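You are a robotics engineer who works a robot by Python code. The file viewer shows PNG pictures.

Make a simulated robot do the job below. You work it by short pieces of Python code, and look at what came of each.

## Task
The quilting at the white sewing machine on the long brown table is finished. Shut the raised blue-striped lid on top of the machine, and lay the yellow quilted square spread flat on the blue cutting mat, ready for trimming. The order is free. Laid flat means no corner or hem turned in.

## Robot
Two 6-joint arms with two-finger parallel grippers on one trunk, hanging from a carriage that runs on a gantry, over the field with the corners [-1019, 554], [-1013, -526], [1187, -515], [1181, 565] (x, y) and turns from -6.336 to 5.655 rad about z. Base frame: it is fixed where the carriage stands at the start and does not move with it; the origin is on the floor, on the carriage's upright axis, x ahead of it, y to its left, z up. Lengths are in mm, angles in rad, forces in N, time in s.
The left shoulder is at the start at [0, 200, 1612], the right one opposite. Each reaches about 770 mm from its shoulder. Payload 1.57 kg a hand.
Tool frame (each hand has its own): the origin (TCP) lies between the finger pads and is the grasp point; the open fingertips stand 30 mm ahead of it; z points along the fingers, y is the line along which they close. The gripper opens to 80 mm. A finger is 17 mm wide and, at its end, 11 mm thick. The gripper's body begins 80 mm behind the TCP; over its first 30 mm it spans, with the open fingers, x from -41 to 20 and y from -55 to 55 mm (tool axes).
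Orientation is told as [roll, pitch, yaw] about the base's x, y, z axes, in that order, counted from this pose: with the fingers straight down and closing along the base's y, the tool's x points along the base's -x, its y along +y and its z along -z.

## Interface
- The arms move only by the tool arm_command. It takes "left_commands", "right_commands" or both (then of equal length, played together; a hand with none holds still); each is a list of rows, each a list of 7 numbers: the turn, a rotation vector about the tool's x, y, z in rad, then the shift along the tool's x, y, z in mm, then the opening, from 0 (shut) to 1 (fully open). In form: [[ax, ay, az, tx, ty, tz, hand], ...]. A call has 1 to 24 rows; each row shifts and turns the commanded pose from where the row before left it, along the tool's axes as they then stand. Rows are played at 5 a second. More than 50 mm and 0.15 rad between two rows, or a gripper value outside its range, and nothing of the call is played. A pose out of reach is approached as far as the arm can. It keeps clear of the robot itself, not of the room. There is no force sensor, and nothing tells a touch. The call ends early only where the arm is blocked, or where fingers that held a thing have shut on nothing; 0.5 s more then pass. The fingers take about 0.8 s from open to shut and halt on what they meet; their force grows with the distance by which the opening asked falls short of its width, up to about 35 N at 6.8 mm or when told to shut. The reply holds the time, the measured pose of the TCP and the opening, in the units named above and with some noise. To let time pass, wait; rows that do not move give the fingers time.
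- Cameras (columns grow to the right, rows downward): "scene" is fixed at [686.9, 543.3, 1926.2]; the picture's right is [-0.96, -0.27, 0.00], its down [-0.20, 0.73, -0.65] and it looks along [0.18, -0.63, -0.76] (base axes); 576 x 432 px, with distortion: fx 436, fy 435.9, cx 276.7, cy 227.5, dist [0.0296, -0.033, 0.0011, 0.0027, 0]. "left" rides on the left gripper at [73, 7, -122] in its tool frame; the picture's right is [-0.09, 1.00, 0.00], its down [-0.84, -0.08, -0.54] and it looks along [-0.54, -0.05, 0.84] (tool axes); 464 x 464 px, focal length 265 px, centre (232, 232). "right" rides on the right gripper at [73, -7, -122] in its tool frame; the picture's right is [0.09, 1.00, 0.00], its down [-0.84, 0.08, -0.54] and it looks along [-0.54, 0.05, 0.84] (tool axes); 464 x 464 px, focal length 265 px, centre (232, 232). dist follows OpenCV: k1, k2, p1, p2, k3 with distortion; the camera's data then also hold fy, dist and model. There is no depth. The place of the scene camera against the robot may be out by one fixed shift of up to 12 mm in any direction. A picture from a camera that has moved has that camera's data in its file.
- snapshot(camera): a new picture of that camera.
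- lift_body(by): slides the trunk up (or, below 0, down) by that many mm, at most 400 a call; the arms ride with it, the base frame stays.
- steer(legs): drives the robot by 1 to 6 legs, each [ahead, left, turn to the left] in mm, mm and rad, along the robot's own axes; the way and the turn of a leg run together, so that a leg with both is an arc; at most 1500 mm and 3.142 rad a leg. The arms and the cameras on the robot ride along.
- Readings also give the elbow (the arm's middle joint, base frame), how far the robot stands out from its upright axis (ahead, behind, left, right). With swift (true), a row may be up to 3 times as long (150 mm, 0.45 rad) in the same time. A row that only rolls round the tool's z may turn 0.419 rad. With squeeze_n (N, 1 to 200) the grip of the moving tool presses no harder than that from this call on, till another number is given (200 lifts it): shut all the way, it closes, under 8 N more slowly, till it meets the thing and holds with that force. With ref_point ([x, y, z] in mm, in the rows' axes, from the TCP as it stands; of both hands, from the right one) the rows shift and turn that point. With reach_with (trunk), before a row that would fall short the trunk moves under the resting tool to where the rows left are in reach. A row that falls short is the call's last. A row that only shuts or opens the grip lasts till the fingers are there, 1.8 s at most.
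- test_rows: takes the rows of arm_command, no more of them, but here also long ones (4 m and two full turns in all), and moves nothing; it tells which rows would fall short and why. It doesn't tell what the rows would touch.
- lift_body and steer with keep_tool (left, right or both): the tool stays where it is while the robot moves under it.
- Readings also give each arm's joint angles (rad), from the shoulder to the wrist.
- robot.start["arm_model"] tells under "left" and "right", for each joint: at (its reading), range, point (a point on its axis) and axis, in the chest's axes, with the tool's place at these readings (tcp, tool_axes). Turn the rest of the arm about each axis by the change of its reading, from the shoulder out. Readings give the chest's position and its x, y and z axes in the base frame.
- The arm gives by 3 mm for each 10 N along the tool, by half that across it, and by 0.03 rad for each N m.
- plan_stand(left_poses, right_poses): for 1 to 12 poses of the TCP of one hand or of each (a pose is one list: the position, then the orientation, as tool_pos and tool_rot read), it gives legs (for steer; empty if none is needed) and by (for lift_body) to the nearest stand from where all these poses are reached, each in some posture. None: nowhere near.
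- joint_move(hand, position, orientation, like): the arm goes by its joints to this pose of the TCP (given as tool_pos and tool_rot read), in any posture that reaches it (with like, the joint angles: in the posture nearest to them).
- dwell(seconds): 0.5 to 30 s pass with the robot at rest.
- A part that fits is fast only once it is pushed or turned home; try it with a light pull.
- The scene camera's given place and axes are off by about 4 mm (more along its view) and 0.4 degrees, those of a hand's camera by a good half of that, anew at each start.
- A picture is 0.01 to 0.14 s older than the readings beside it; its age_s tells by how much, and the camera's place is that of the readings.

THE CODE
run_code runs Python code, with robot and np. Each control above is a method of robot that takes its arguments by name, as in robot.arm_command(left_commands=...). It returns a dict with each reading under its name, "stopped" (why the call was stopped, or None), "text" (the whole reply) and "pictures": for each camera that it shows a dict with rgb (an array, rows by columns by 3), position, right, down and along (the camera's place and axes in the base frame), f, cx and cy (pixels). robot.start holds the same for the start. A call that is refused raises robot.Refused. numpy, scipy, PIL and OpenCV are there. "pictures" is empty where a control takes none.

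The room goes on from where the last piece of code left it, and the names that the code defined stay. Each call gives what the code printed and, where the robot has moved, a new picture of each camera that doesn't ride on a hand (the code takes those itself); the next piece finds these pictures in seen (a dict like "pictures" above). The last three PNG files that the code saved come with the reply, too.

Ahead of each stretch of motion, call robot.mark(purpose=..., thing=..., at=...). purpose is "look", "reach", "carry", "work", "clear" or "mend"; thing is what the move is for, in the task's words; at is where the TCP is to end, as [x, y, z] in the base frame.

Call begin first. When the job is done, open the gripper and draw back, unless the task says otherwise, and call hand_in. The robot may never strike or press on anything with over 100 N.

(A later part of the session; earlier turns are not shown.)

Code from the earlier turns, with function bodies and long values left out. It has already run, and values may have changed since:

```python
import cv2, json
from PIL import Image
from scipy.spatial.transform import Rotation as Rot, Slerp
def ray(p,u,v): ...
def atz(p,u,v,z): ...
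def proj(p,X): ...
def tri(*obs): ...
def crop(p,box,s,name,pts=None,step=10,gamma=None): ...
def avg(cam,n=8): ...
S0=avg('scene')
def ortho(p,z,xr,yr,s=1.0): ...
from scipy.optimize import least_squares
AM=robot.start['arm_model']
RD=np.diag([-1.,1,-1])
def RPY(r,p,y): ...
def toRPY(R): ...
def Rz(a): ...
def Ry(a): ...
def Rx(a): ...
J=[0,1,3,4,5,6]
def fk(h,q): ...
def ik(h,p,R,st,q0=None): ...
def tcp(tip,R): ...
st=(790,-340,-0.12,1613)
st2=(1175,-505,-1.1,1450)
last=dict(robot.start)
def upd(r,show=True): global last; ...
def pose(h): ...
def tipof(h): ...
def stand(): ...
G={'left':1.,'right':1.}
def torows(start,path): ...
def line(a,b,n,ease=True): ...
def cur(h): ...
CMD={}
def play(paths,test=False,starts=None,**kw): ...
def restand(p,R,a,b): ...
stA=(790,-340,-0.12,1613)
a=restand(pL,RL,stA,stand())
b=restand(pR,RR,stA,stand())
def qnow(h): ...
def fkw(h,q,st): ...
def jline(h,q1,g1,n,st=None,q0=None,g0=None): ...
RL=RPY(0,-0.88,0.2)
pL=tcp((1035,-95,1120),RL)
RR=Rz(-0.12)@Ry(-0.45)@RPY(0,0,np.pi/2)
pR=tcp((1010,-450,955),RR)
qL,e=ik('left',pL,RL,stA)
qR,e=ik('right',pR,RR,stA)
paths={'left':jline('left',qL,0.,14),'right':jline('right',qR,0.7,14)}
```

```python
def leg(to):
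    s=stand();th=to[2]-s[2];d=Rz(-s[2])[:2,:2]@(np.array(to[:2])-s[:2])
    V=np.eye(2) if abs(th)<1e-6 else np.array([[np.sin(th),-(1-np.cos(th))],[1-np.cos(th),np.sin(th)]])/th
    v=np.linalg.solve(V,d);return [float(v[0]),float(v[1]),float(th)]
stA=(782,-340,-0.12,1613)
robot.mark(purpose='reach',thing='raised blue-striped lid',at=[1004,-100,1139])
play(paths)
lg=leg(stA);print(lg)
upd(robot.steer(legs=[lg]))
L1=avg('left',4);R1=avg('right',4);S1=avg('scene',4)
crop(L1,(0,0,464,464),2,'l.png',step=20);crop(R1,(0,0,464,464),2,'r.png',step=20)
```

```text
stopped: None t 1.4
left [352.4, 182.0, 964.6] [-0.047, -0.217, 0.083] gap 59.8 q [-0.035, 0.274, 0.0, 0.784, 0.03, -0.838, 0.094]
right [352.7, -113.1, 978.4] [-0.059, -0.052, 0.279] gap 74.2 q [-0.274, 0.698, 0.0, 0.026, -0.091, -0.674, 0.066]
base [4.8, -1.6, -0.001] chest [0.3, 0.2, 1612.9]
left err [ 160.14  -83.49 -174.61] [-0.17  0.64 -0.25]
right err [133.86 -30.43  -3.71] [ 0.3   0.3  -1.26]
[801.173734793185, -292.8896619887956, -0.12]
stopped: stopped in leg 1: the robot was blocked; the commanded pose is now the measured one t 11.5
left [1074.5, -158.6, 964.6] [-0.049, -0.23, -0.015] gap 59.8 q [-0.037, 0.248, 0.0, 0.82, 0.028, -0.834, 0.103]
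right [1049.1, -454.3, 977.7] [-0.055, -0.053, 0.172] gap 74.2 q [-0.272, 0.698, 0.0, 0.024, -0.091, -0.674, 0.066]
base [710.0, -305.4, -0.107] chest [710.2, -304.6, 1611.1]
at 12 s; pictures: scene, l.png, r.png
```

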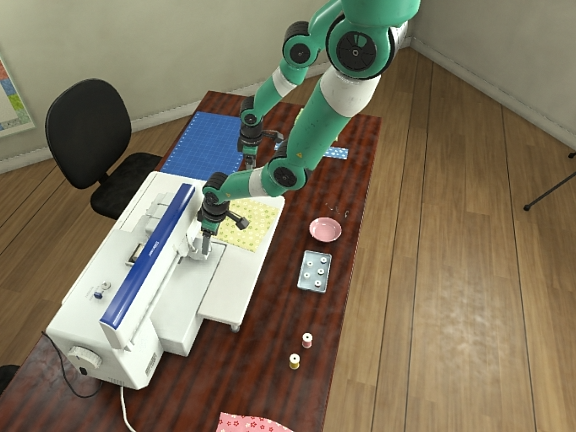

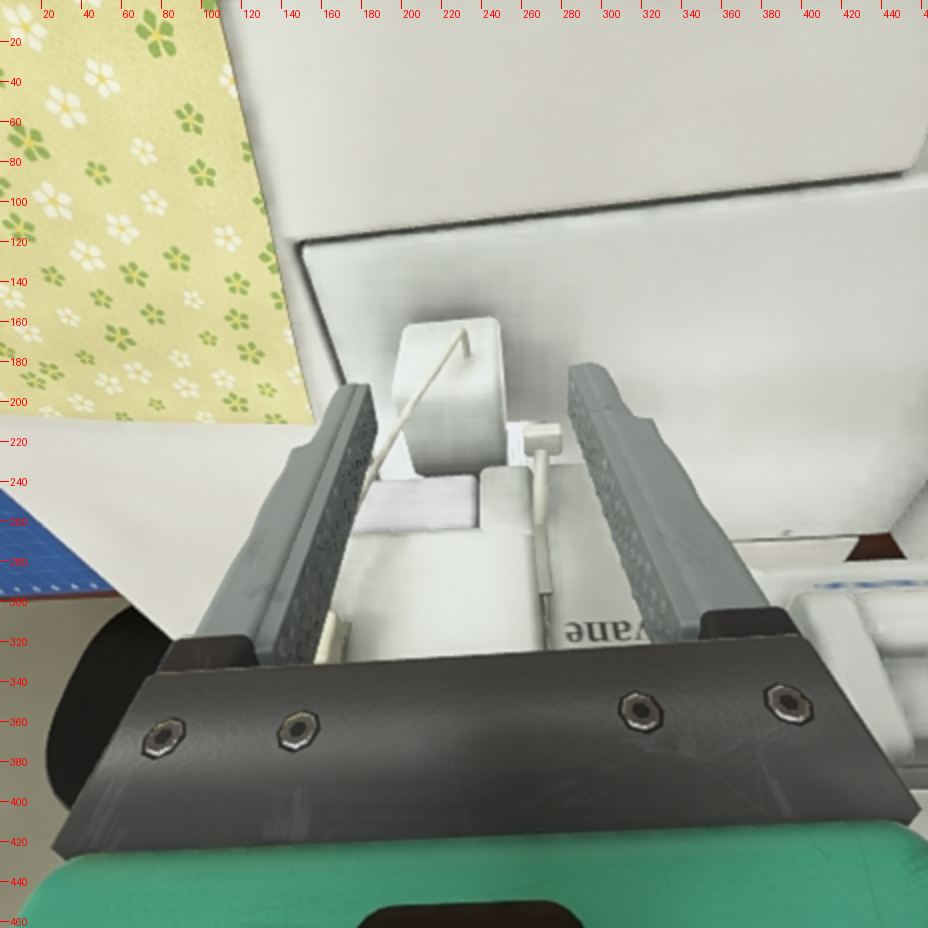

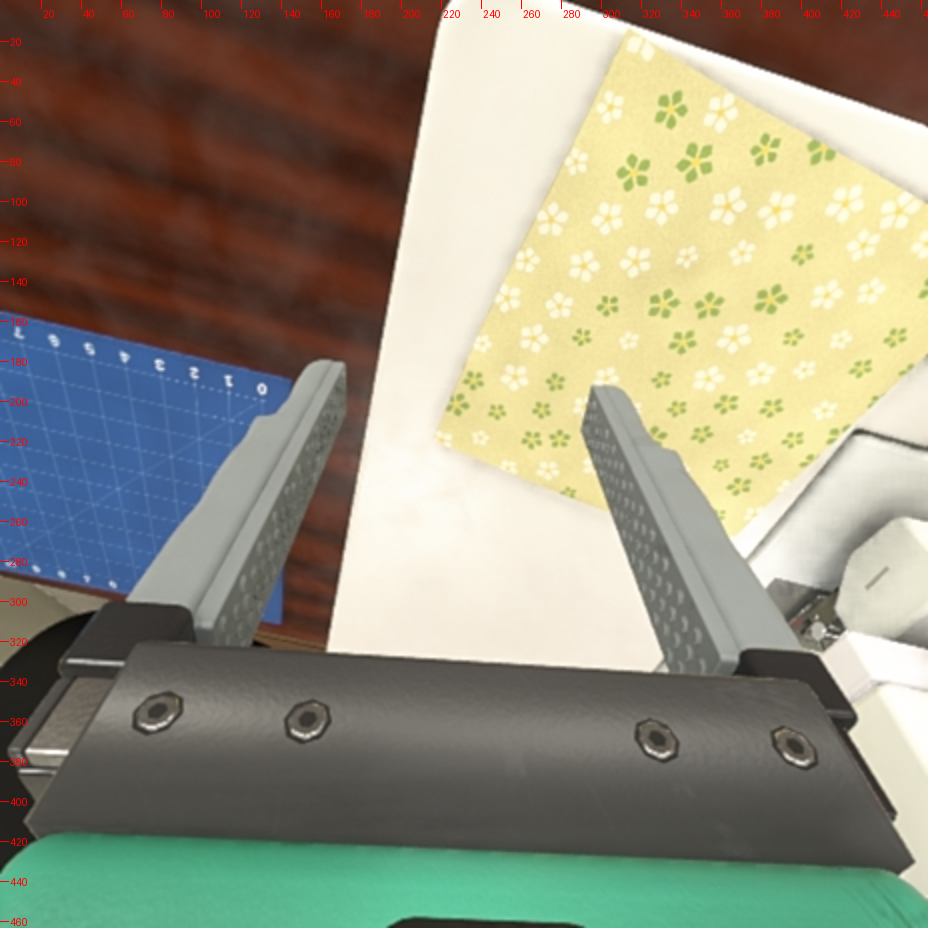

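```python
print(last['text'])
d=np.abs(S1['rgb'].astype(int)-S0['rgb'].astype(int)).clip(0,63).astype(np.uint8)*4
crop(d,(30,140,300,400),4,'d.png')
crop(S1,(90,160,300,370),6,'s.png',gamma=2)
# cloth corners
print(tri((R1,314,15),(S0,279,208)),tri((R1,216,220),(S0,227,192)),tri((L1,157,211),(S0,198,232)))
print('flower',tri((L1,118,141),(R1,430,183)),tri((L1,125,175.5),(R1,402,217)),tri((L1,88.5,128.5),(R1,396,168)),tri((L1,149,120),(R1,428,215)))
```

```text
t: 11.5
left_tool_pos: [1074.5, -158.6, 964.6]
left_tool_rot: [-0.049, -0.23, -0.015]
left_finger_gap: 59.8
left_joint angles: [-0.037, 0.248, 0.0, 0.82, 0.028, -0.834, 0.103]
left_elbow: [836.9, -119.4, 1327.0]
right_tool_pos: [1049.1, -454.3, 977.7]
right_tool_rot: [-0.055, -0.053, 0.172]
right_finger_gap: 74.2
right_joint angles: [-0.272, 0.698, 0.0, 0.024, -0.091, -0.674, 0.066]
right_elbow: [906.6, -465.4, 1398.2]
trunk travel left (down, up): [-611.0, 25.0]
robot x, y, heading: [710.0, -305.4, -0.107]
stands out: [391.0, 94.0, 265.0, 277.0]
chest position: [710.2, -304.6, 1611.1]
chest axes: [[0.9946, -0.1035, 0.0], [0.1035, 0.9946, 0.0], [0.0, 0.0, 1.0]]
stopped in leg 1: the robot was blocked; the commanded pose is now the measured one
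(array([ 947.6, -430.1,  854. ]), [3.2, 3.2]) (array([1144.4, -458.9,  844.8]), [5.0, 5.0]) (array([1181.7, -270.7,  827.8]), [5.1, 5.1])
flower (array([1052.2, -261.3,  850.9]), [20.8, 20.8]) (array([1088.1, -266.1,  854.5]), [16.6, 16.6]) (array([1049.2, -292.4,  833.5]), [18.0, 18.0]) (array([1066.9, -234.9,  835.3]), [0.9, 0.9])
at 12 s; pictures: d.png, s.png
```

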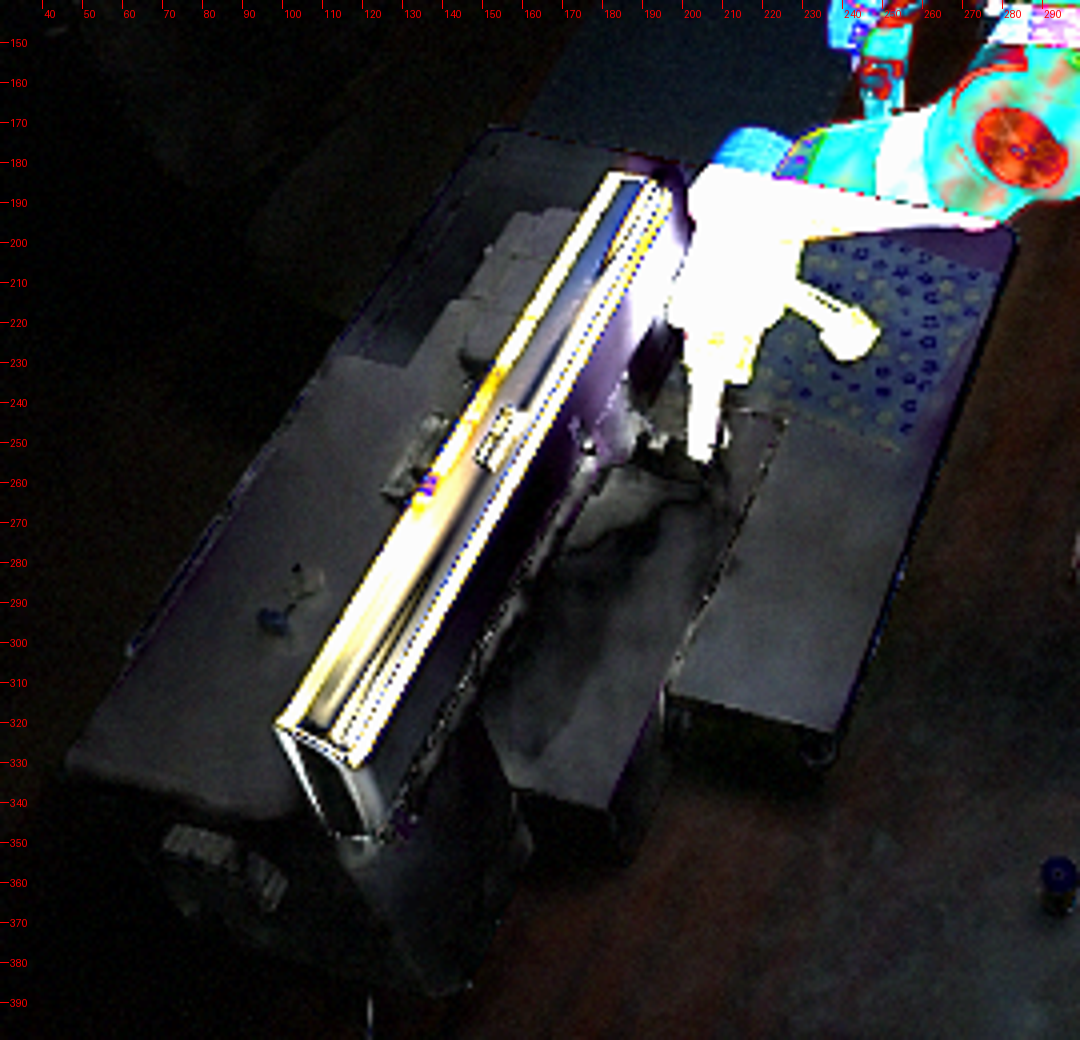

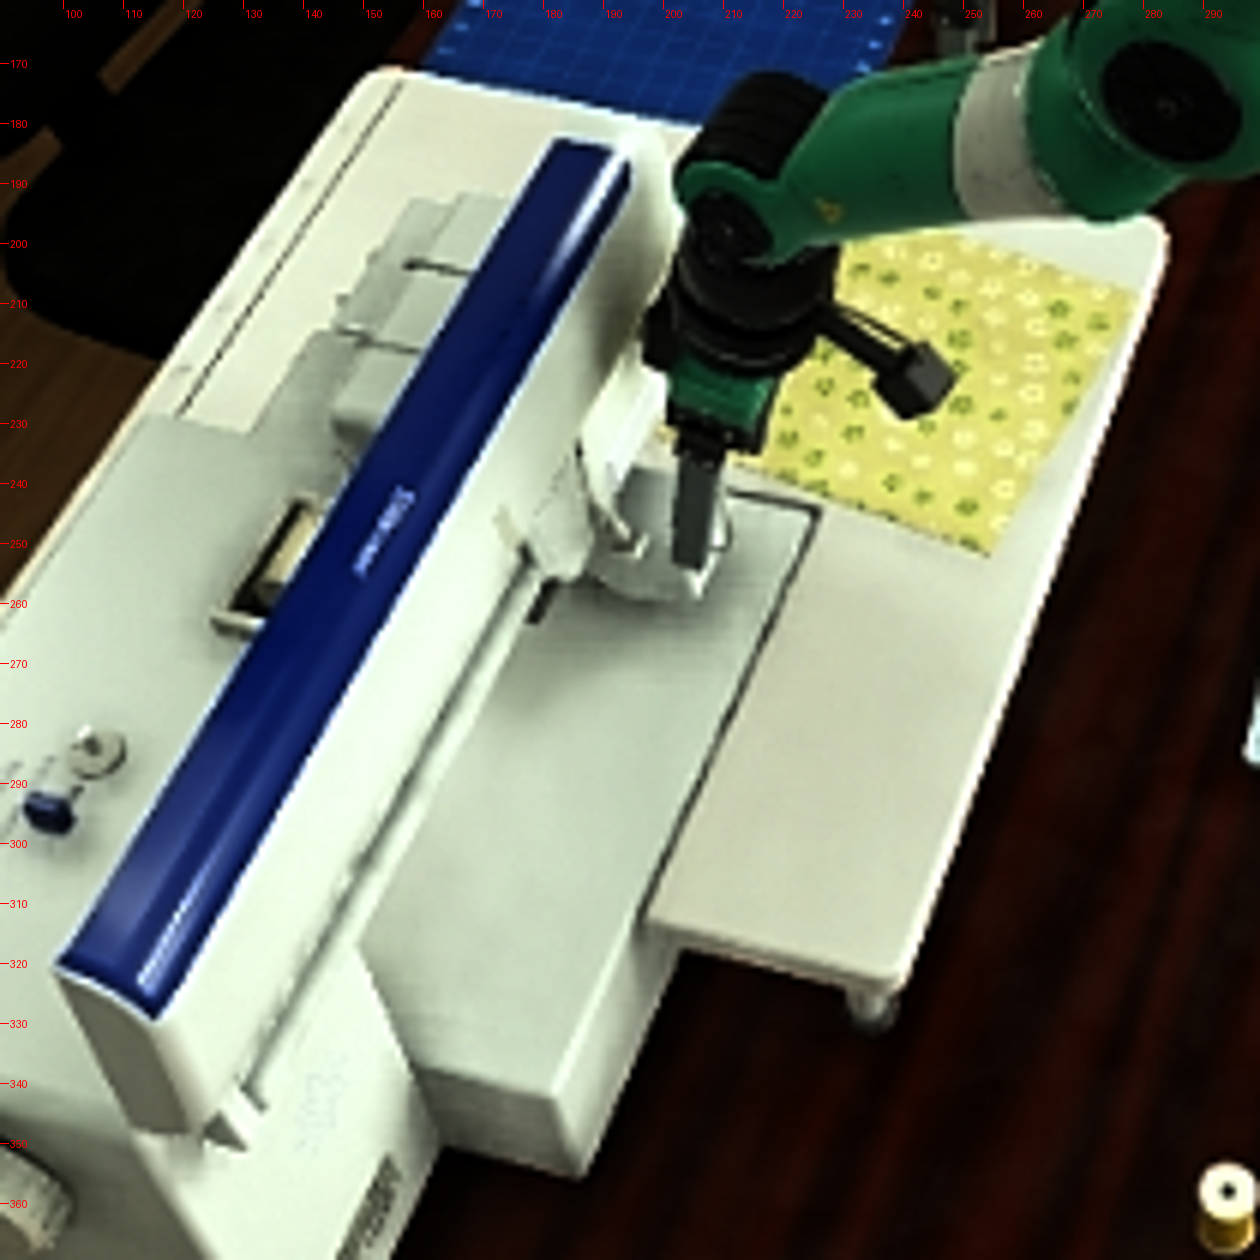

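```python
def warp(p,z,xs,ys):
    Y,X=np.meshgrid(ys,xs)
    uv=proj(p,np.stack([X.ravel(),Y.ravel(),np.full(X.size,z)],1)).astype(np.float32)
    return cv2.remap(p['rgb'],uv[:,0].reshape(X.shape),uv[:,1].reshape(X.shape),cv2.INTER_LINEAR)
def hp(a):
    a=a.astype(np.float32).mean(2);return cv2.GaussianBlur(a,(0,0),1)-cv2.GaussianBlur(a,(0,0),8)
def zscan(p1,p2,xr,yr,zs,m=12):
    for z in zs:
        a=hp(warp(p1,z,np.arange(xr[0],xr[1],.5),np.arange(yr[0],yr[1],.5)))
        b=hp(warp(p2,z,np.arange(xr[0]-m,xr[1]+m,.5),np.arange(yr[0]-m,yr[1]+m,.5)))
        c=cv2.matchTemplate(b,a,cv2.TM_CCOEFF_NORMED);i,j=np.unravel_index(c.argmax(),c.shape)
        print(z,round(float(c.max()),3),'dx',i/2-m,'dy',j/2-m)
zscan(L1,R1,(1020,1120),(-350,-275),range(824,850,3))
im=Image.new('RGB',(1500,900))
im.paste(ortho(L1,836,(920,1220),(-470,-220),3),(0,0));im.paste(ortho(R1,836,(920,1220),(-470,-220),3),(750,0));im.save('o1.png')
ortho(R1,745,(1150,1550),(-850,-500),3).save('o2.png')
print('rod top',tri((L1,231,164),(S0,210,251)),tri((L1,231,164),(R1,443,284)),tri((L1,233,178),(R1,432,295)))
```

```text
824 0.129 dx 11.5 dy -2.0
827 0.118 dx 11.5 dy -6.0
830 0.365 dx 0.0 dy 12.0
833 0.708 dx 0.5 dy 10.0
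836 0.706 dx 0.5 dy 6.0
839 0.68 dx 0.5 dy 2.0
842 0.663 dx 0.5 dy -2.0
845 0.596 dx 0.5 dy -6.0
848 0.534 dx 0.5 dy -10.5
rod top (array([1086.9, -164.2,  893.9]), [5.4, 5.4]) (array([1127.4, -168.7,  845.8]), [14.6, 14.6]) (array([1146.3, -169. ,  845.4]), [16.4, 16.4])
at 12 s; pictures: o1.png, o2.png
```

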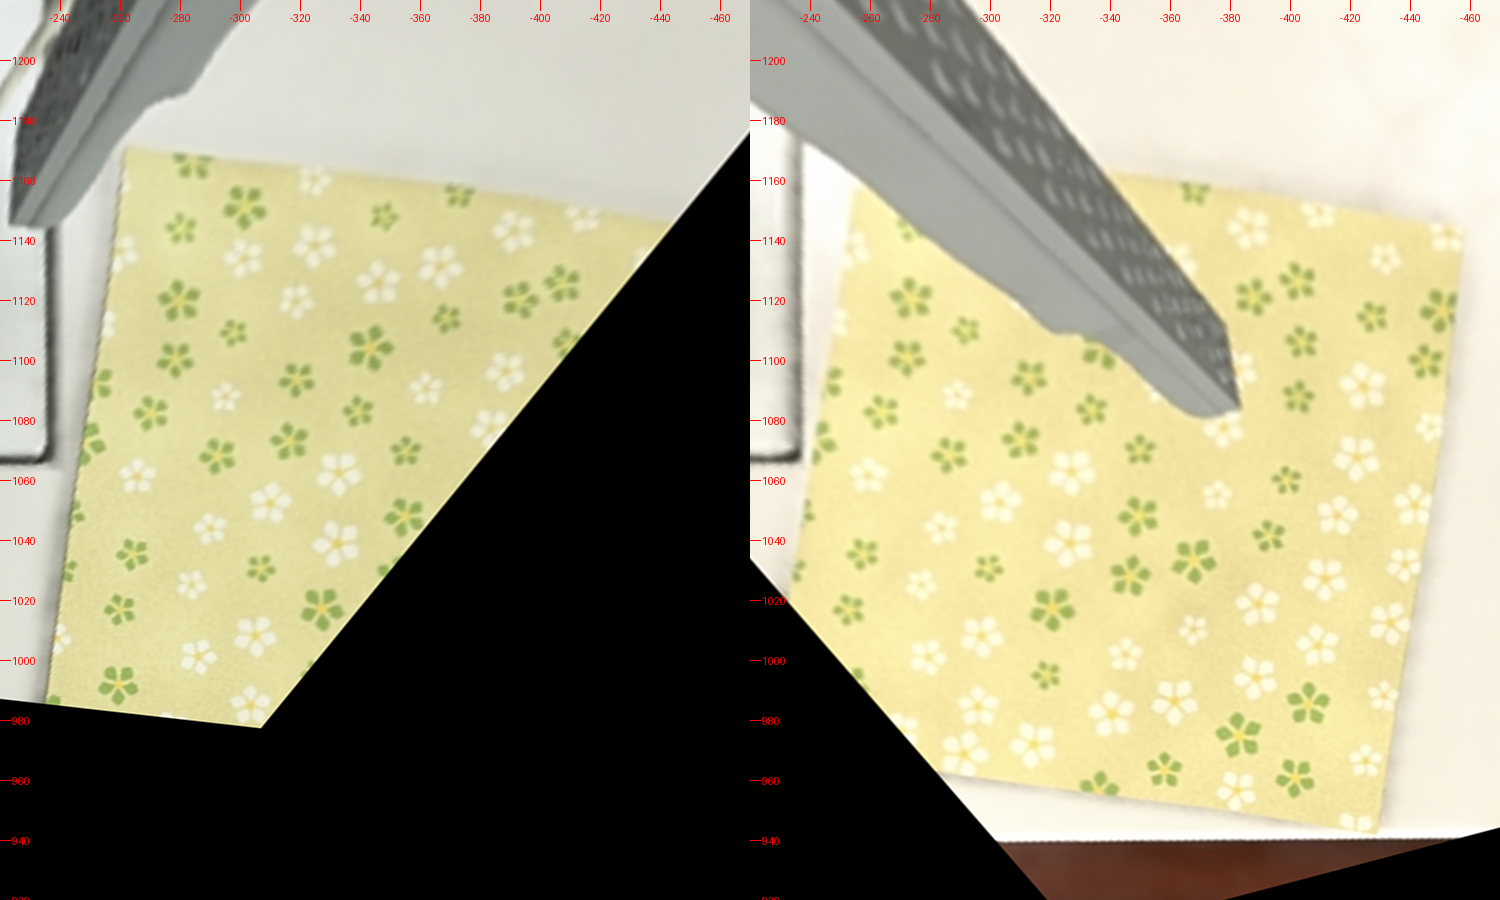

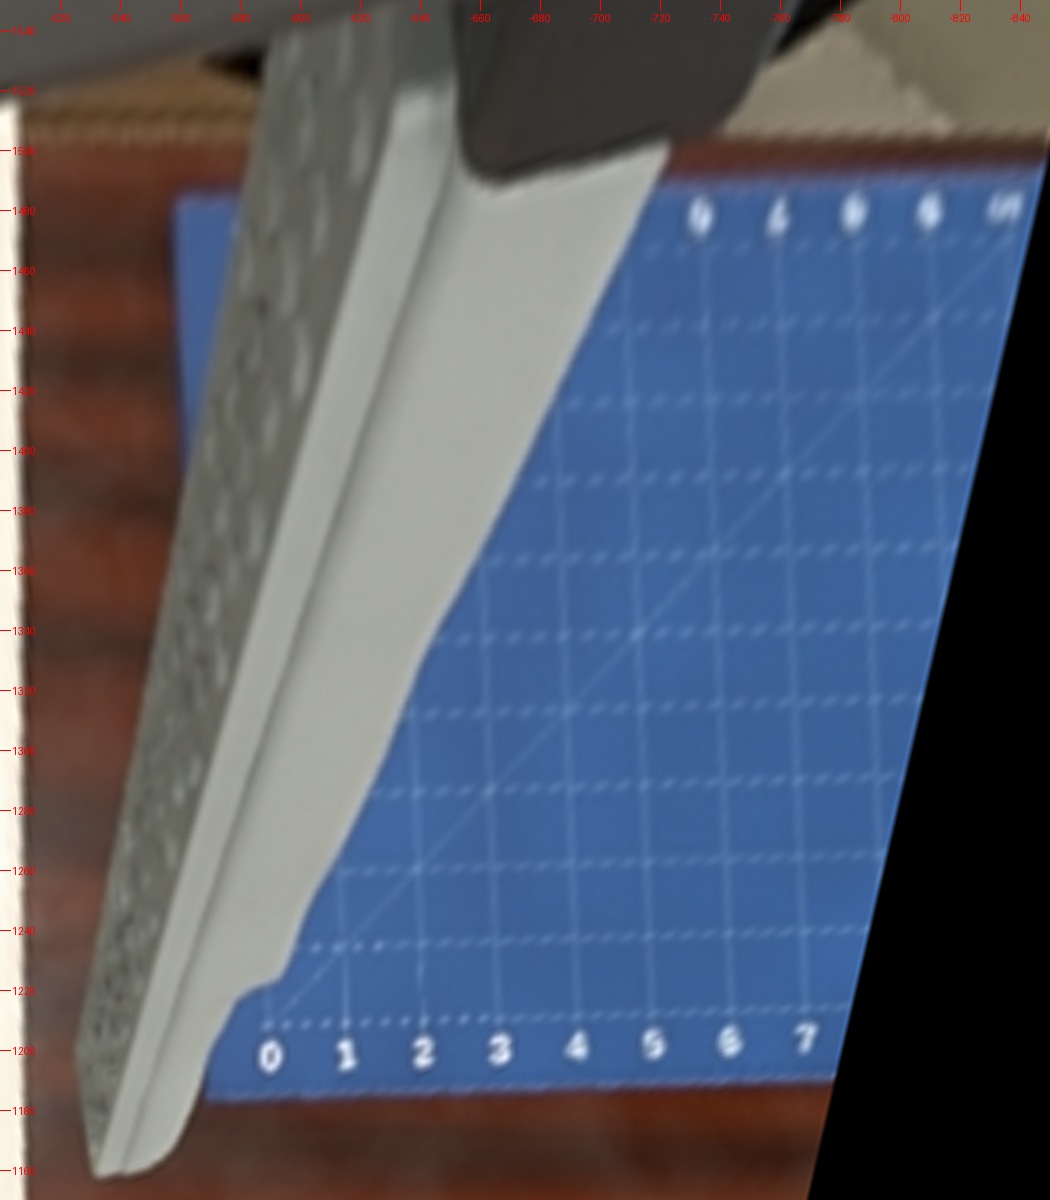

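```python
from scipy.interpolate import PchipInterpolator
from scipy.spatial.transform import RotationSpline
def spline(keys,ns):
    t=np.r_[0,np.cumsum(ns)]
    f=PchipInterpolator(t,np.array([np.r_[k[0],k[2]] for k in keys]))
    R0_=keys[0][1]
    rv=PchipInterpolator(t,np.array([Rot.from_matrix(k[1]@R0_.T).as_rotvec() for k in keys]))
    return [(f(i)[:3],Rot.from_rotvec(rv(i)).as_matrix()@R0_,float(f(i)[3])) for i in range(1,t[-1]+1)]
def K(tip,R,g): return (tcp(tip,R),R,g)
def chk(h,path,st=None,q0=None):
    st=st or stand();q=qnow(h) if q0 is None else q0
    for p,R,g in path:
        q,e=ik(h,p,R,st,q);print(h,(p+30*R[:,2]).round(0),q,round(e,1))
def ok(paths,tol=4):
    return all(np.linalg.norm(pose(h)[0]-pa[-1][0])<tol for h,pa in paths.items()) and not last['stopped']
C=[atz(R1,314,15,840.5),atz(R1,216,220,840.5),atz(L1,157,211,840.5)];print(C)
pl=spline([cur('left'),K((1045,-152,955),RPY(0,-0.35,-0.02),0.7),K((1040,-125,1040),RPY(0,-0.65,0),0.3),K((1055,-90,1115),RPY(0,-0.9,0),0.)],[3,4,4])
chk('left',pl);play({'left':pl},test=True);
```

```text
[array([ 943.06, -429.02,  840.5 ]), array([1141.38, -457.86,  840.5 ]), array([1166.09, -259.23,  840.5 ])]
left [1065. -158.  938.] [-0.06  0.14  0.99 -0.01 -0.87  0.15] 0.0
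left [1052. -155.  946.] [-0.08  0.04  1.14 -0.05 -0.88  0.19] 0.0
left [1045. -152.  955.] [-0.09 -0.04  1.26 -0.08 -0.87  0.21] 0.0
left [1042. -147.  970.] [-0.09 -0.12  1.38 -0.09 -0.86  0.22] 0.0
left [1040. -141.  992.] [-0.07 -0.2   1.52 -0.11 -0.84  0.22] 0.0
left [1039. -133. 1017.] [-0.05 -0.28  1.65 -0.11 -0.8   0.21] 0.0
left [1040. -125. 1040.] [-0.02 -0.34  1.75 -0.11 -0.76  0.17] 0.0
left [1042. -117. 1060.] [ 0.03 -0.39  1.82 -0.08 -0.72  0.12] 0.0
left [1045. -109. 1079.] [ 0.08 -0.43  1.88 -0.02 -0.67  0.03] 0.0
left [1049. -100. 1097.] [ 0.15 -0.45  1.92  0.06 -0.63 -0.08] 0.0
left [1055.  -90. 1115.] [ 0.23 -0.47  1.96  0.18 -0.6  -0.23] 0.0
every row is in reach
at 12 s; pictures: scene
```

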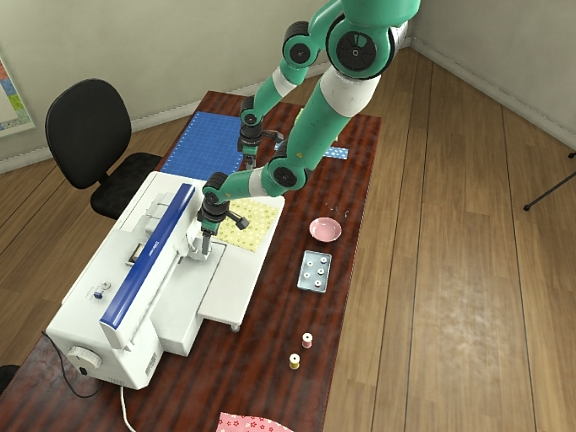

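```python
robot.mark(purpose='mend',thing='raised blue-striped lid',at=[float(v) for v in pl[-1][0]])
r=play({'left':pl});print(r['text'].split('chest axes')[1])
L2=avg('left',4);S2=avg('scene',6)
crop(L2,(0,0,464,464),3,'l.png',step=20,gamma=1.6)
crop(S2,(40,270,170,400),9,'s.png',gamma=1.6)
```

```text
stopped: None t 14.3
left [1032.3, -88.5, 1136.2] [-0.003, -0.9, 0.0] gap 0.0 q [0.241, -0.463, 0.0, 1.958, 0.195, -0.609, -0.246]
right [1049.1, -454.3, 977.7] [-0.055, -0.053, 0.172] gap 74.2 q [-0.272, 0.698, 0.0, 0.024, -0.091, -0.674, 0.066]
base [710.0, -305.4, -0.107] chest [710.2, -304.7, 1611.1]
left err [0.8  1.5  2.55] [-0.  0. -0.]
: [[0.9946, -0.1035, 0.0], [0.1035, 0.9946, 0.0], [0.0, 0.0, 1.0]]
at 14 s; pictures: scene, l.png, s.png
```

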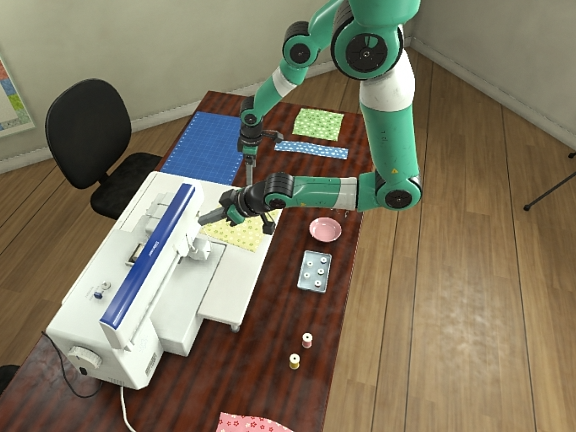

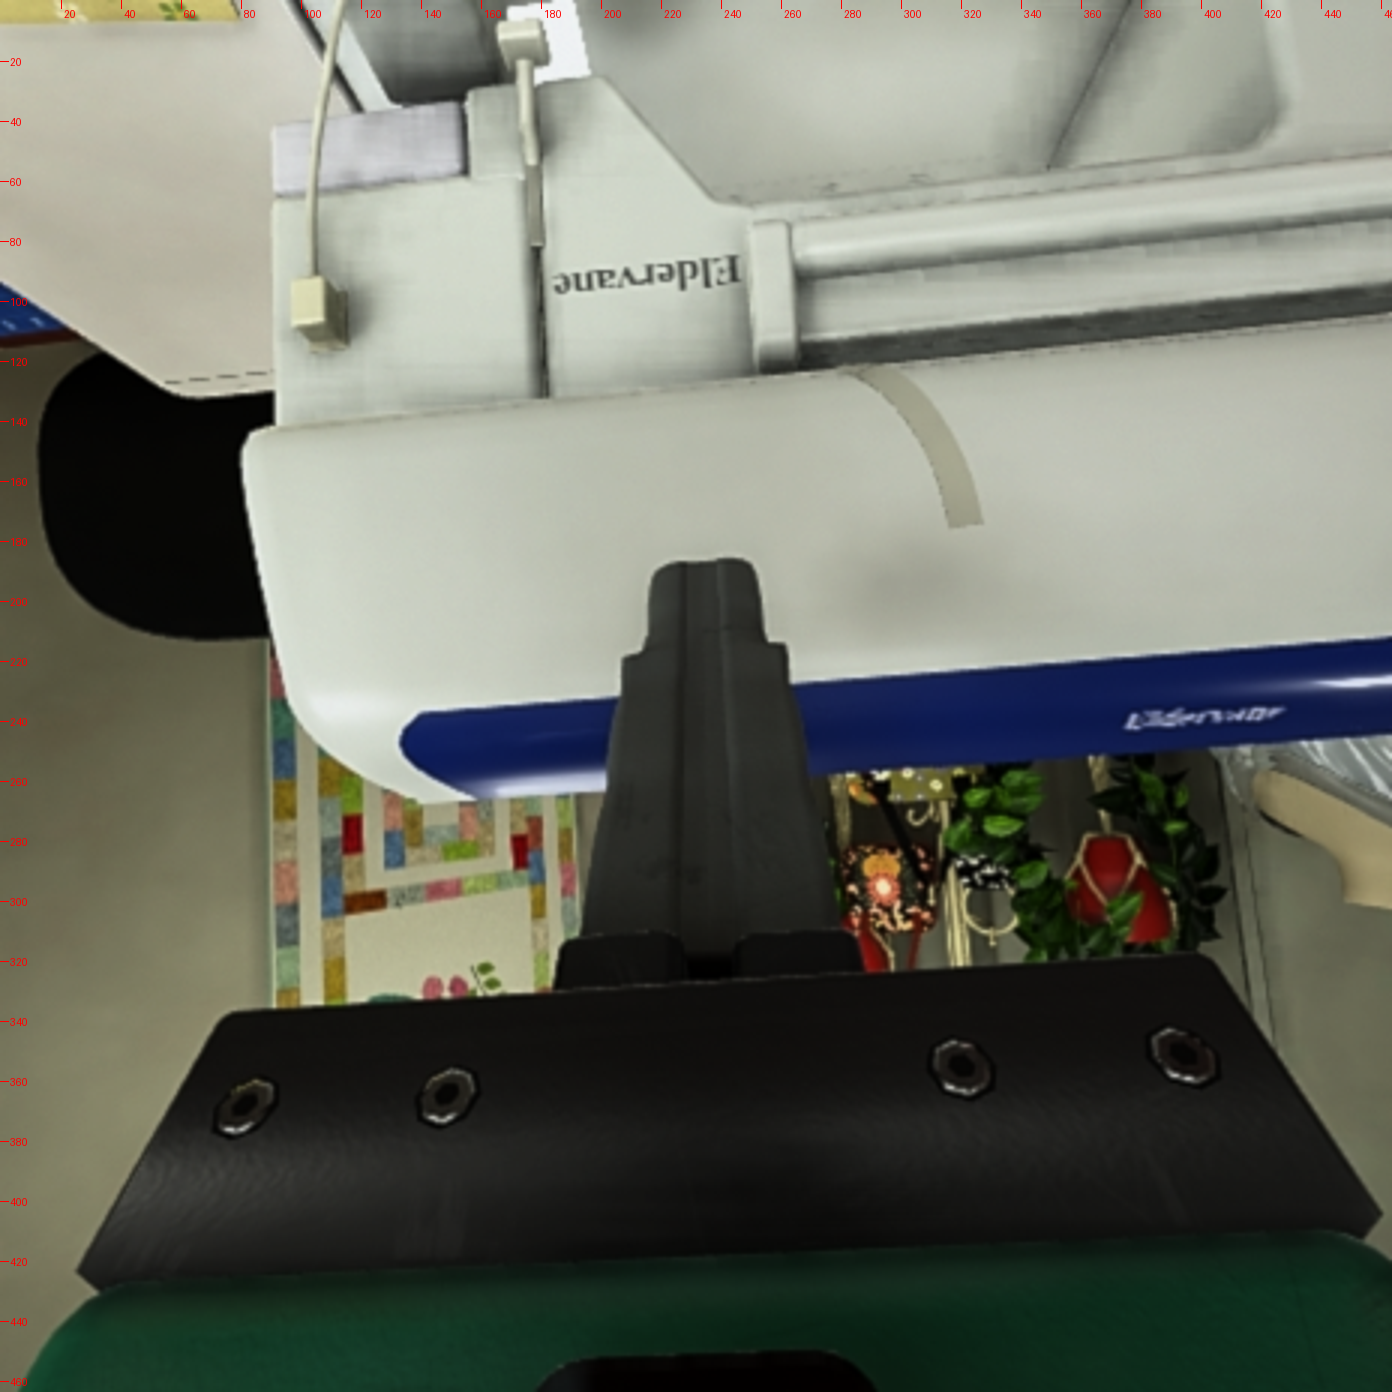

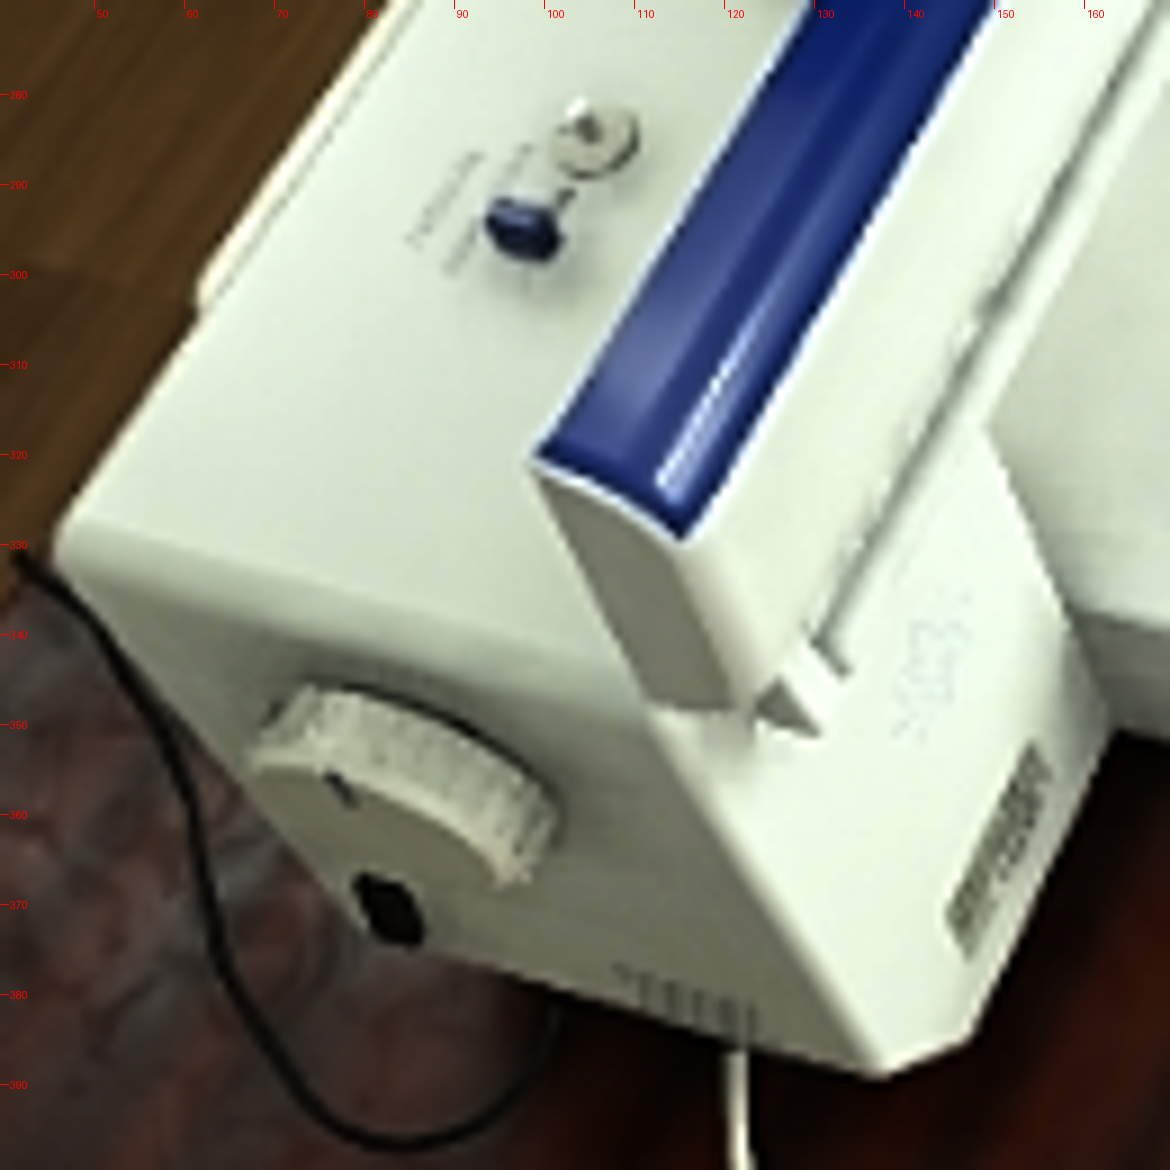

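```python
print('logo',tri((L2,375,240),(S2,157,241)),tri((L2,427,236.5),(S2,149.5,255)))
print('logo first pos',tri((L2,401,238.5),(S2,153.2,248)))
def xz(o1,o2):
    a,d=ray(*o1);b,e=ray(*o2)
    s=np.linalg.solve(np.array([[d[0],-e[0]],[d[2],-e[2]]]),[b[0]-a[0],b[2]-a[2]]);return a+s[0]*d,b+s[1]*e
print('blue edge',xz((L2,380,218),(S2,149.5,270)),xz((L2,380,218),(S2,115.5,329.5)))
print('bottom edge',xz((L2,380,112),(S2,140,322)))
print('handle top',xz((L2,380,106),(S2,149,305)))
print('text e',tri((L2,187.5,94),(L1,286,316)))
print('slot',tri((L2,179,81),(L1,273,297)))
print('lever',tri((L2,173,10),(L1,271,215)))
print('corner',tri((L2,155,59),(L1,238,263)))
print('tip proj',proj(S2,tipof('left')),proj(L2,tipof('left')))
def aty(p,u,v,y):
    o,d=ray(p,u,v);return o+d*(y-o[1])/d[1]
def atx(p,u,v,x):
    o,d=ray(p,u,v);return o+d*(x-o[0])/d[0]
ye=xz((L2,380,218),(S2,115.5,329.5))[1][1]+2
for n,q in dict(front=(98.5,322),blue=(115,330.5),rearlow=(111.5,348),reartop=(121,348.5),mfront=(46,329),mrear=(110,346)).items(): print(n,aty(S2,*q,ye))
crop(S2,(130,170,250,290),9,'s.png',gamma=1.6,pts=proj(S2,tipof('left')))
```

```text
logo (array([1116.3,   18.7, 1149. ]), [4.6, 4.6]) (array([1114.6,   58.9, 1149. ]), [4.2, 4.2])
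logo first pos (array([1115.5,   39.1, 1149.2]), [4.3, 4.3])
blue edge (array([1110.22,   25.78, 1128.81]), array([1110.22,   79.87, 1128.81])) (array([1110.13,   25.73, 1128.82]), array([1110.13,  230.07, 1128.82]))
bottom edge (array([1114.64,   39.27, 1037.36]), array([1114.64,  162.7 , 1037.36]))
handle top (array([1118.59,   42.12, 1029.84]), array([1118.59,  113.68, 1029.84]))
text e (array([1141.2, -130.8,  984.6]), [0.2, 0.2])
slot (array([1138.1, -138.1,  972. ]), [0.0, 0.0])
lever (array([1114.5, -135. ,  916.9]), [0.8, 0.8])
corner (array([1143.7, -163.2,  939. ]), [1.3, 1.3])
tip proj [[201.64 223.38]] [[234.26 201.88]]
front [1140.41  232.07 1148.22]
blue [1110.31  232.07 1128.22]
rearlow [1150.58  232.07 1026.43]
reartop [1123.59  232.07 1039.29]
mfront [1313.86  232.07 1030.38]
mrear [1151.2   232.07 1035.9 ]
at 14 s; pictures: s.png
```

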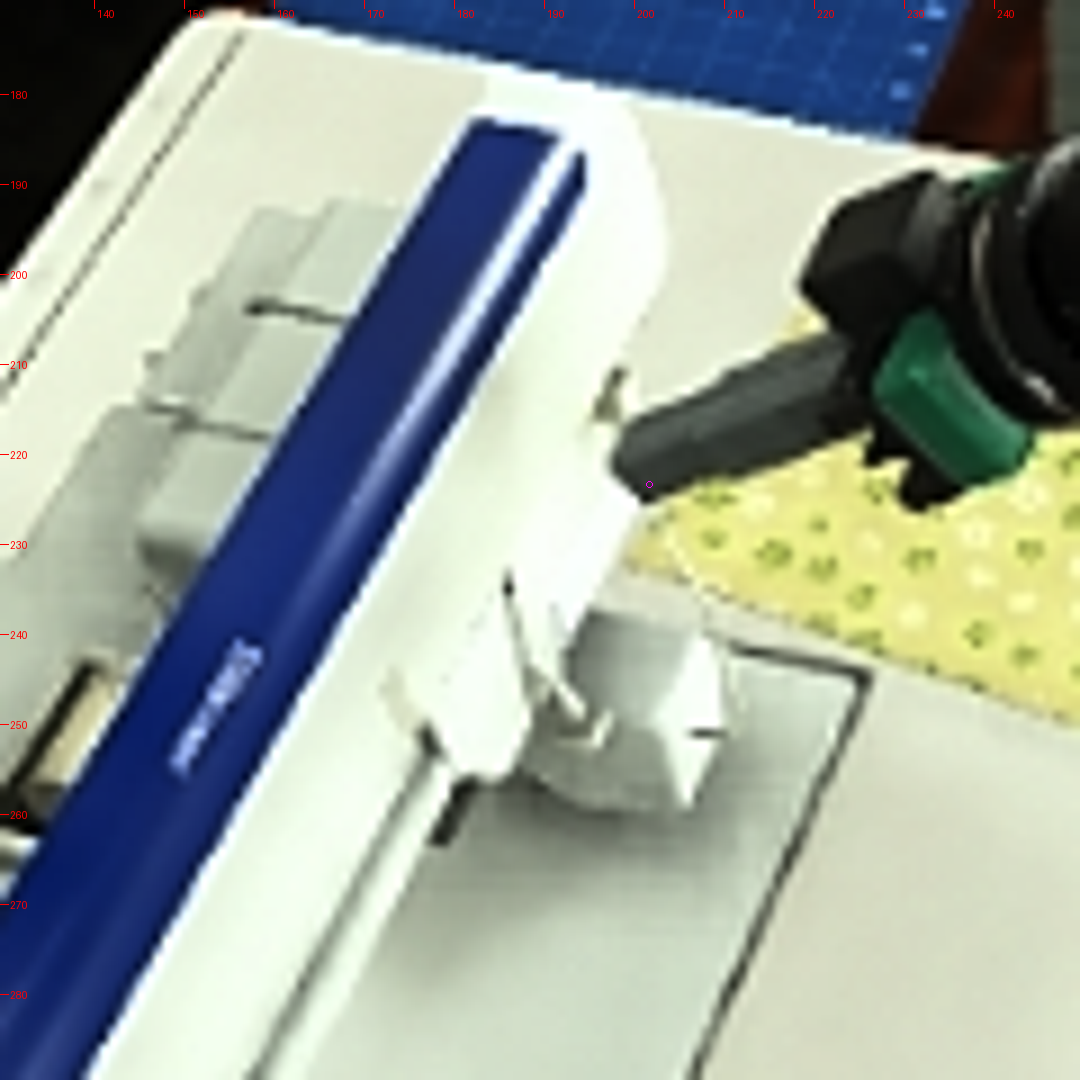

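```python
def lidK(deg,pt,al=85,nn=36,H=(1145,1030),y=-80):
    t=np.radians(deg);a=abs(t-pt);n=nn+8.5*np.sin(a)
    return K((H[0]+al*np.cos(t)-n*np.sin(t),y,H[1]+al*np.sin(t)+n*np.cos(t)),RPY(0,-pt,0),0.)
angs=np.linspace(98,12,15)
arc=[lidK(a,0.68+0.22*a/98) for a in angs]
pl=line(cur('left'),arc[0],3,ease=False)+arc[1:]
chk('left',pl[::4])
t=play({'left':pl},test=True)
if 'every row' in t['text']:
    robot.mark(purpose='work',thing='raised blue-striped lid',at=[float(v) for v in pl[-1][0]])
    r=play({'left':pl})
    L3=avg('left',4);S3=avg('scene',6)
    crop(L3,(0,0,464,464),3,'l.png',step=20,gamma=1.6)
    crop(S3,(30,160,230,400),5,'s.png',gamma=1.6)
```

```text
left [1068.  -86. 1114.] [ 0.26 -0.42  1.93  0.21 -0.62 -0.26] 0.0
left [1111.  -80. 1118.] [ 0.24 -0.27  1.86  0.16 -0.73 -0.21] 0.0
left [1153.  -80. 1123.] [ 0.21 -0.11  1.78  0.11 -0.86 -0.15] 0.0
left [1191.  -80. 1110.] [ 0.2   0.05  1.6   0.08 -0.89 -0.12] 0.0
left [1220.  -80. 1087.] [ 0.18  0.19  1.36  0.07 -0.84 -0.11] 0.0
every row is in reach
stopped: None t 18.2
left [1199.8, -80.9, 1108.1] [0.002, -0.712, 0.001] gap 0.0 q [0.175, 0.192, 0.0, 1.344, 0.058, -0.827, -0.091]
right [1049.1, -454.3, 977.7] [-0.057, -0.053, 0.172] gap 74.2 q [-0.272, 0.698, 0.0, 0.024, -0.091, -0.672, 0.066]
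base [710.0, -305.4, -0.107] chest [710.2, -304.6, 1611.1]
left err [-0.53 -0.9  -1.56] [ 0.   -0.01  0.  ]
at 18 s; pictures: scene, l.png, s.png
```

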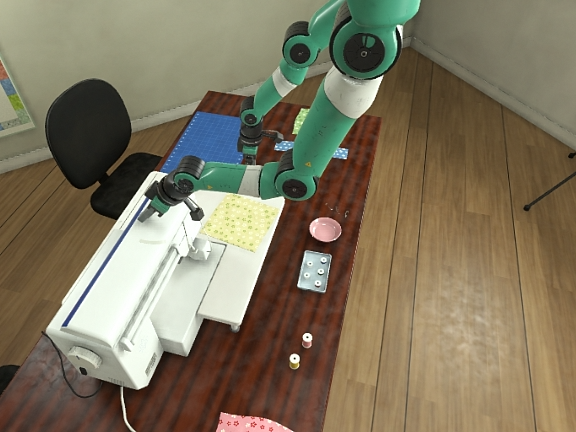

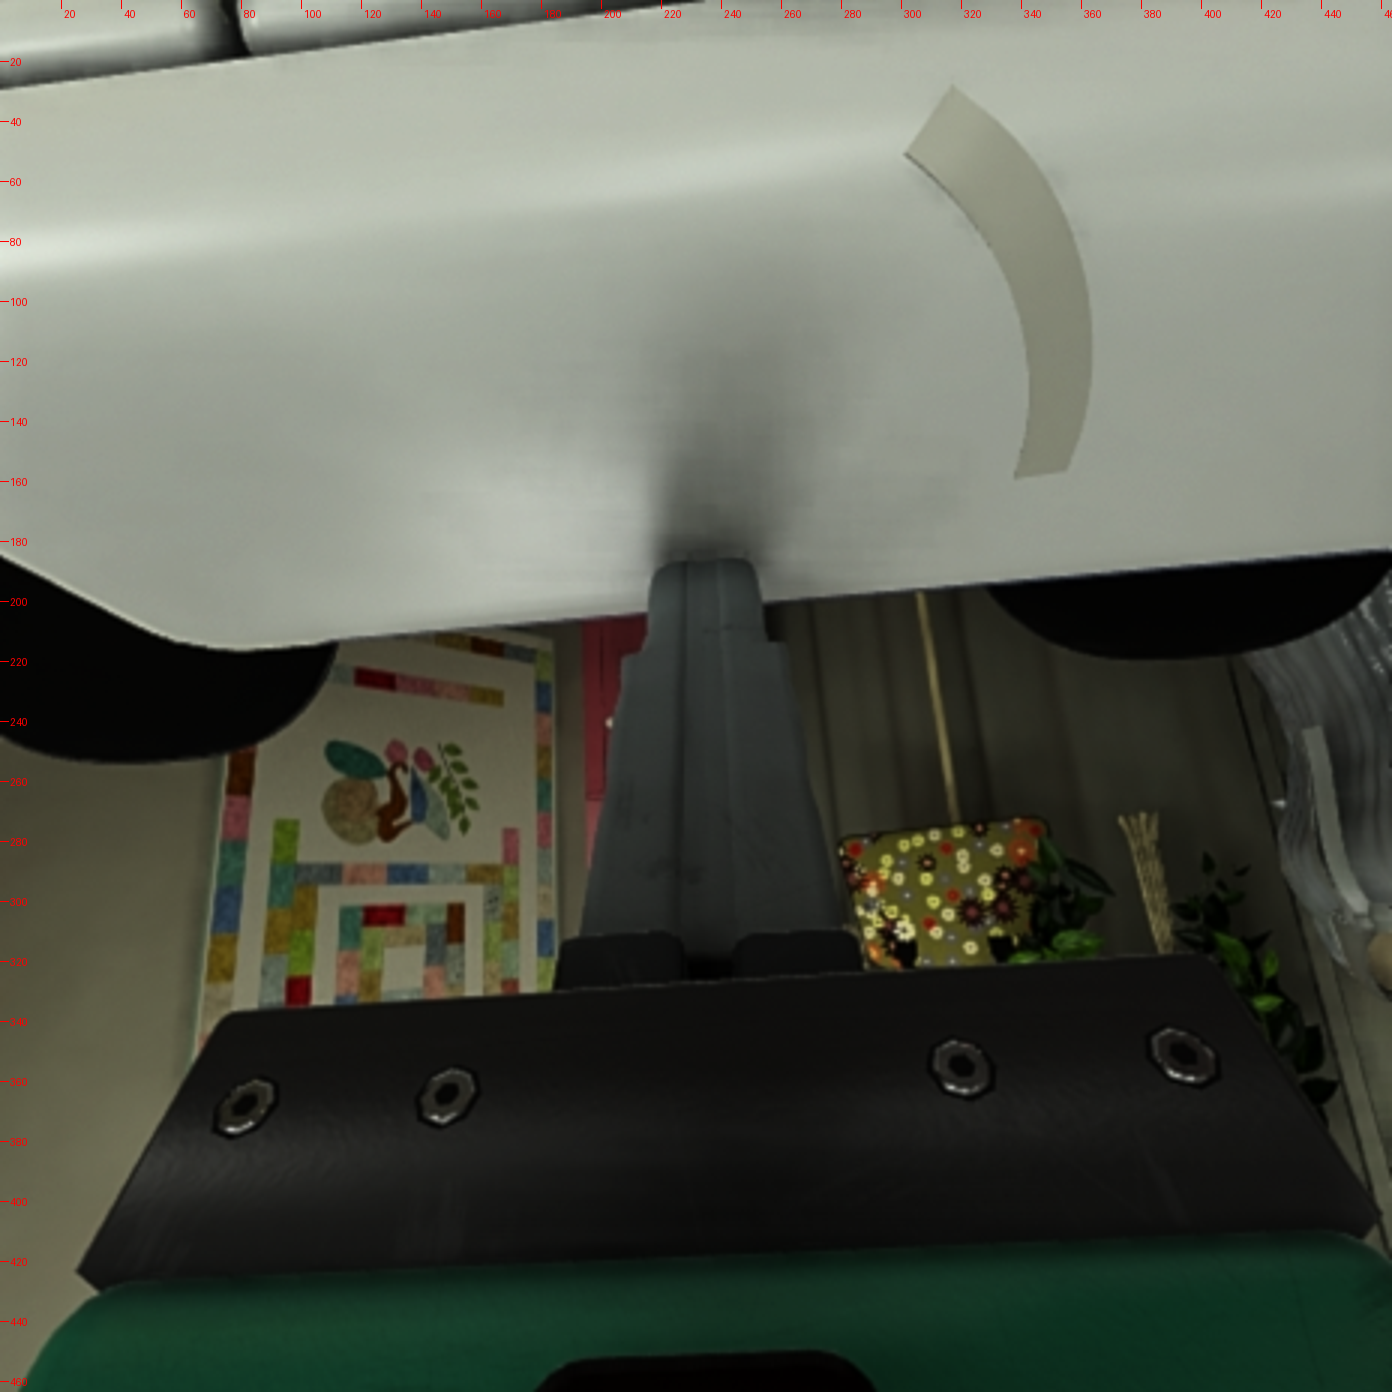

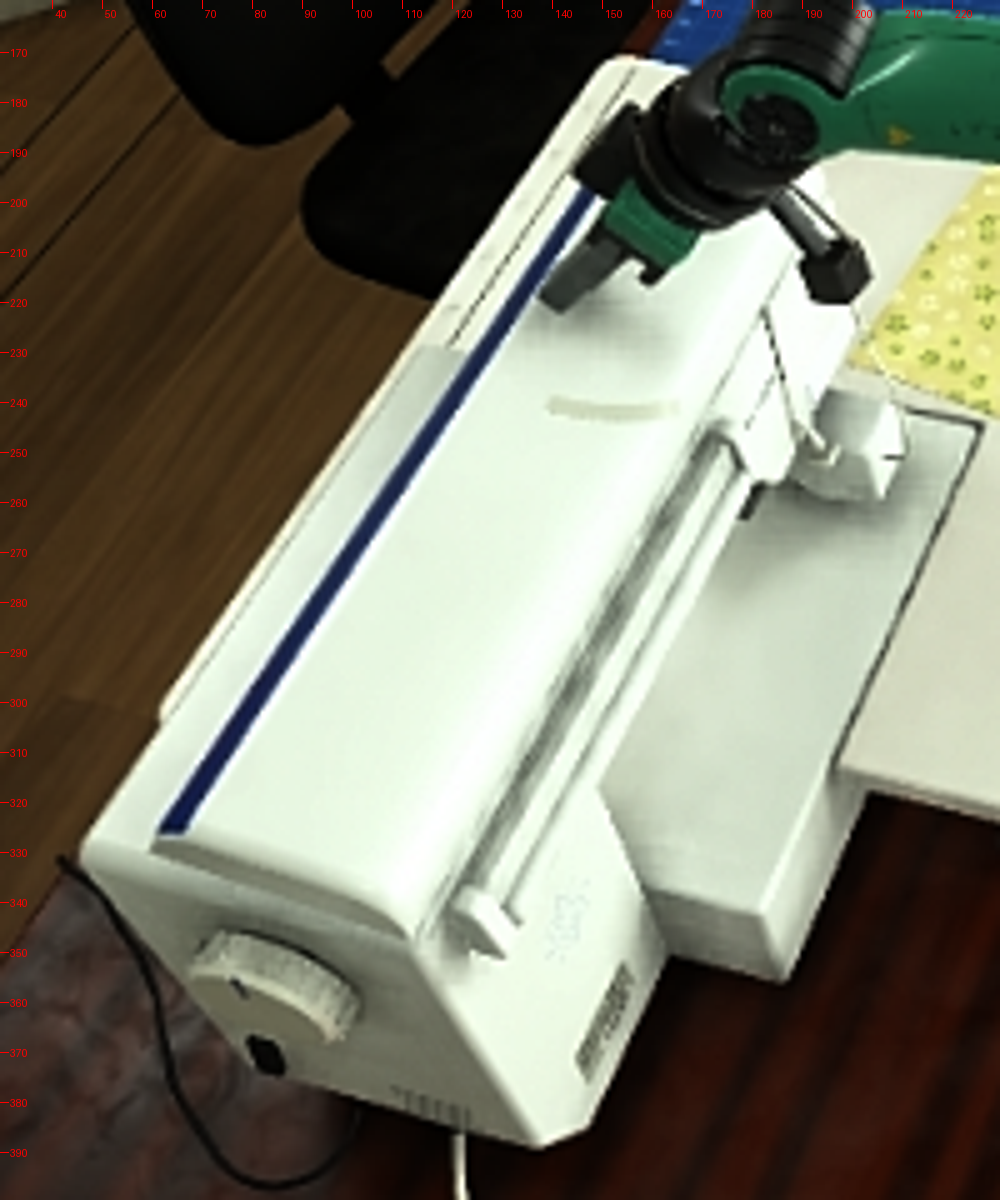

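```python
print('tip',tipof('left'))
for n,q in dict(front=(59.5,328.5),blue=(65.5,326.8)).items():
    X=aty(S3,*q,ye);print(n,X,np.degrees(np.arctan2(X[2]-1029,X[0]-1150)),np.hypot(X[2]-1029,X[0]-1150))
print('open blue',np.degrees(np.arctan2(1128.2-1029,1110.3-1150)),np.hypot(99.2,39.7),'front',np.degrees(np.arctan2(1148.2-1029,1140.4-1150)))
print('mark end',tri((L3,346,157.5),(S3,139,240.5)), 'open',tri((L2,321,174.5),(S2,172.5,244.5)))
crop(S3,(40,300,140,380),12,'s.png',gamma=1.3)
```

```text
tip [1219.4   -80.82 1085.39]
front [1268.05  232.07 1056.14] 12.945339897050069 121.13331285681942
blue [1245.01  232.07 1075.55] 26.10410486899987 105.797857904246
open blue 111.81136704264941 106.84909920069519 front 94.60448715698148
mark end (array([1198.7,  -20.3, 1079.1]), [3.6, 3.6]) open (array([1107. ,  -20.9, 1092.6]), [3.8, 3.8])
at 18 s; pictures: s.png
```

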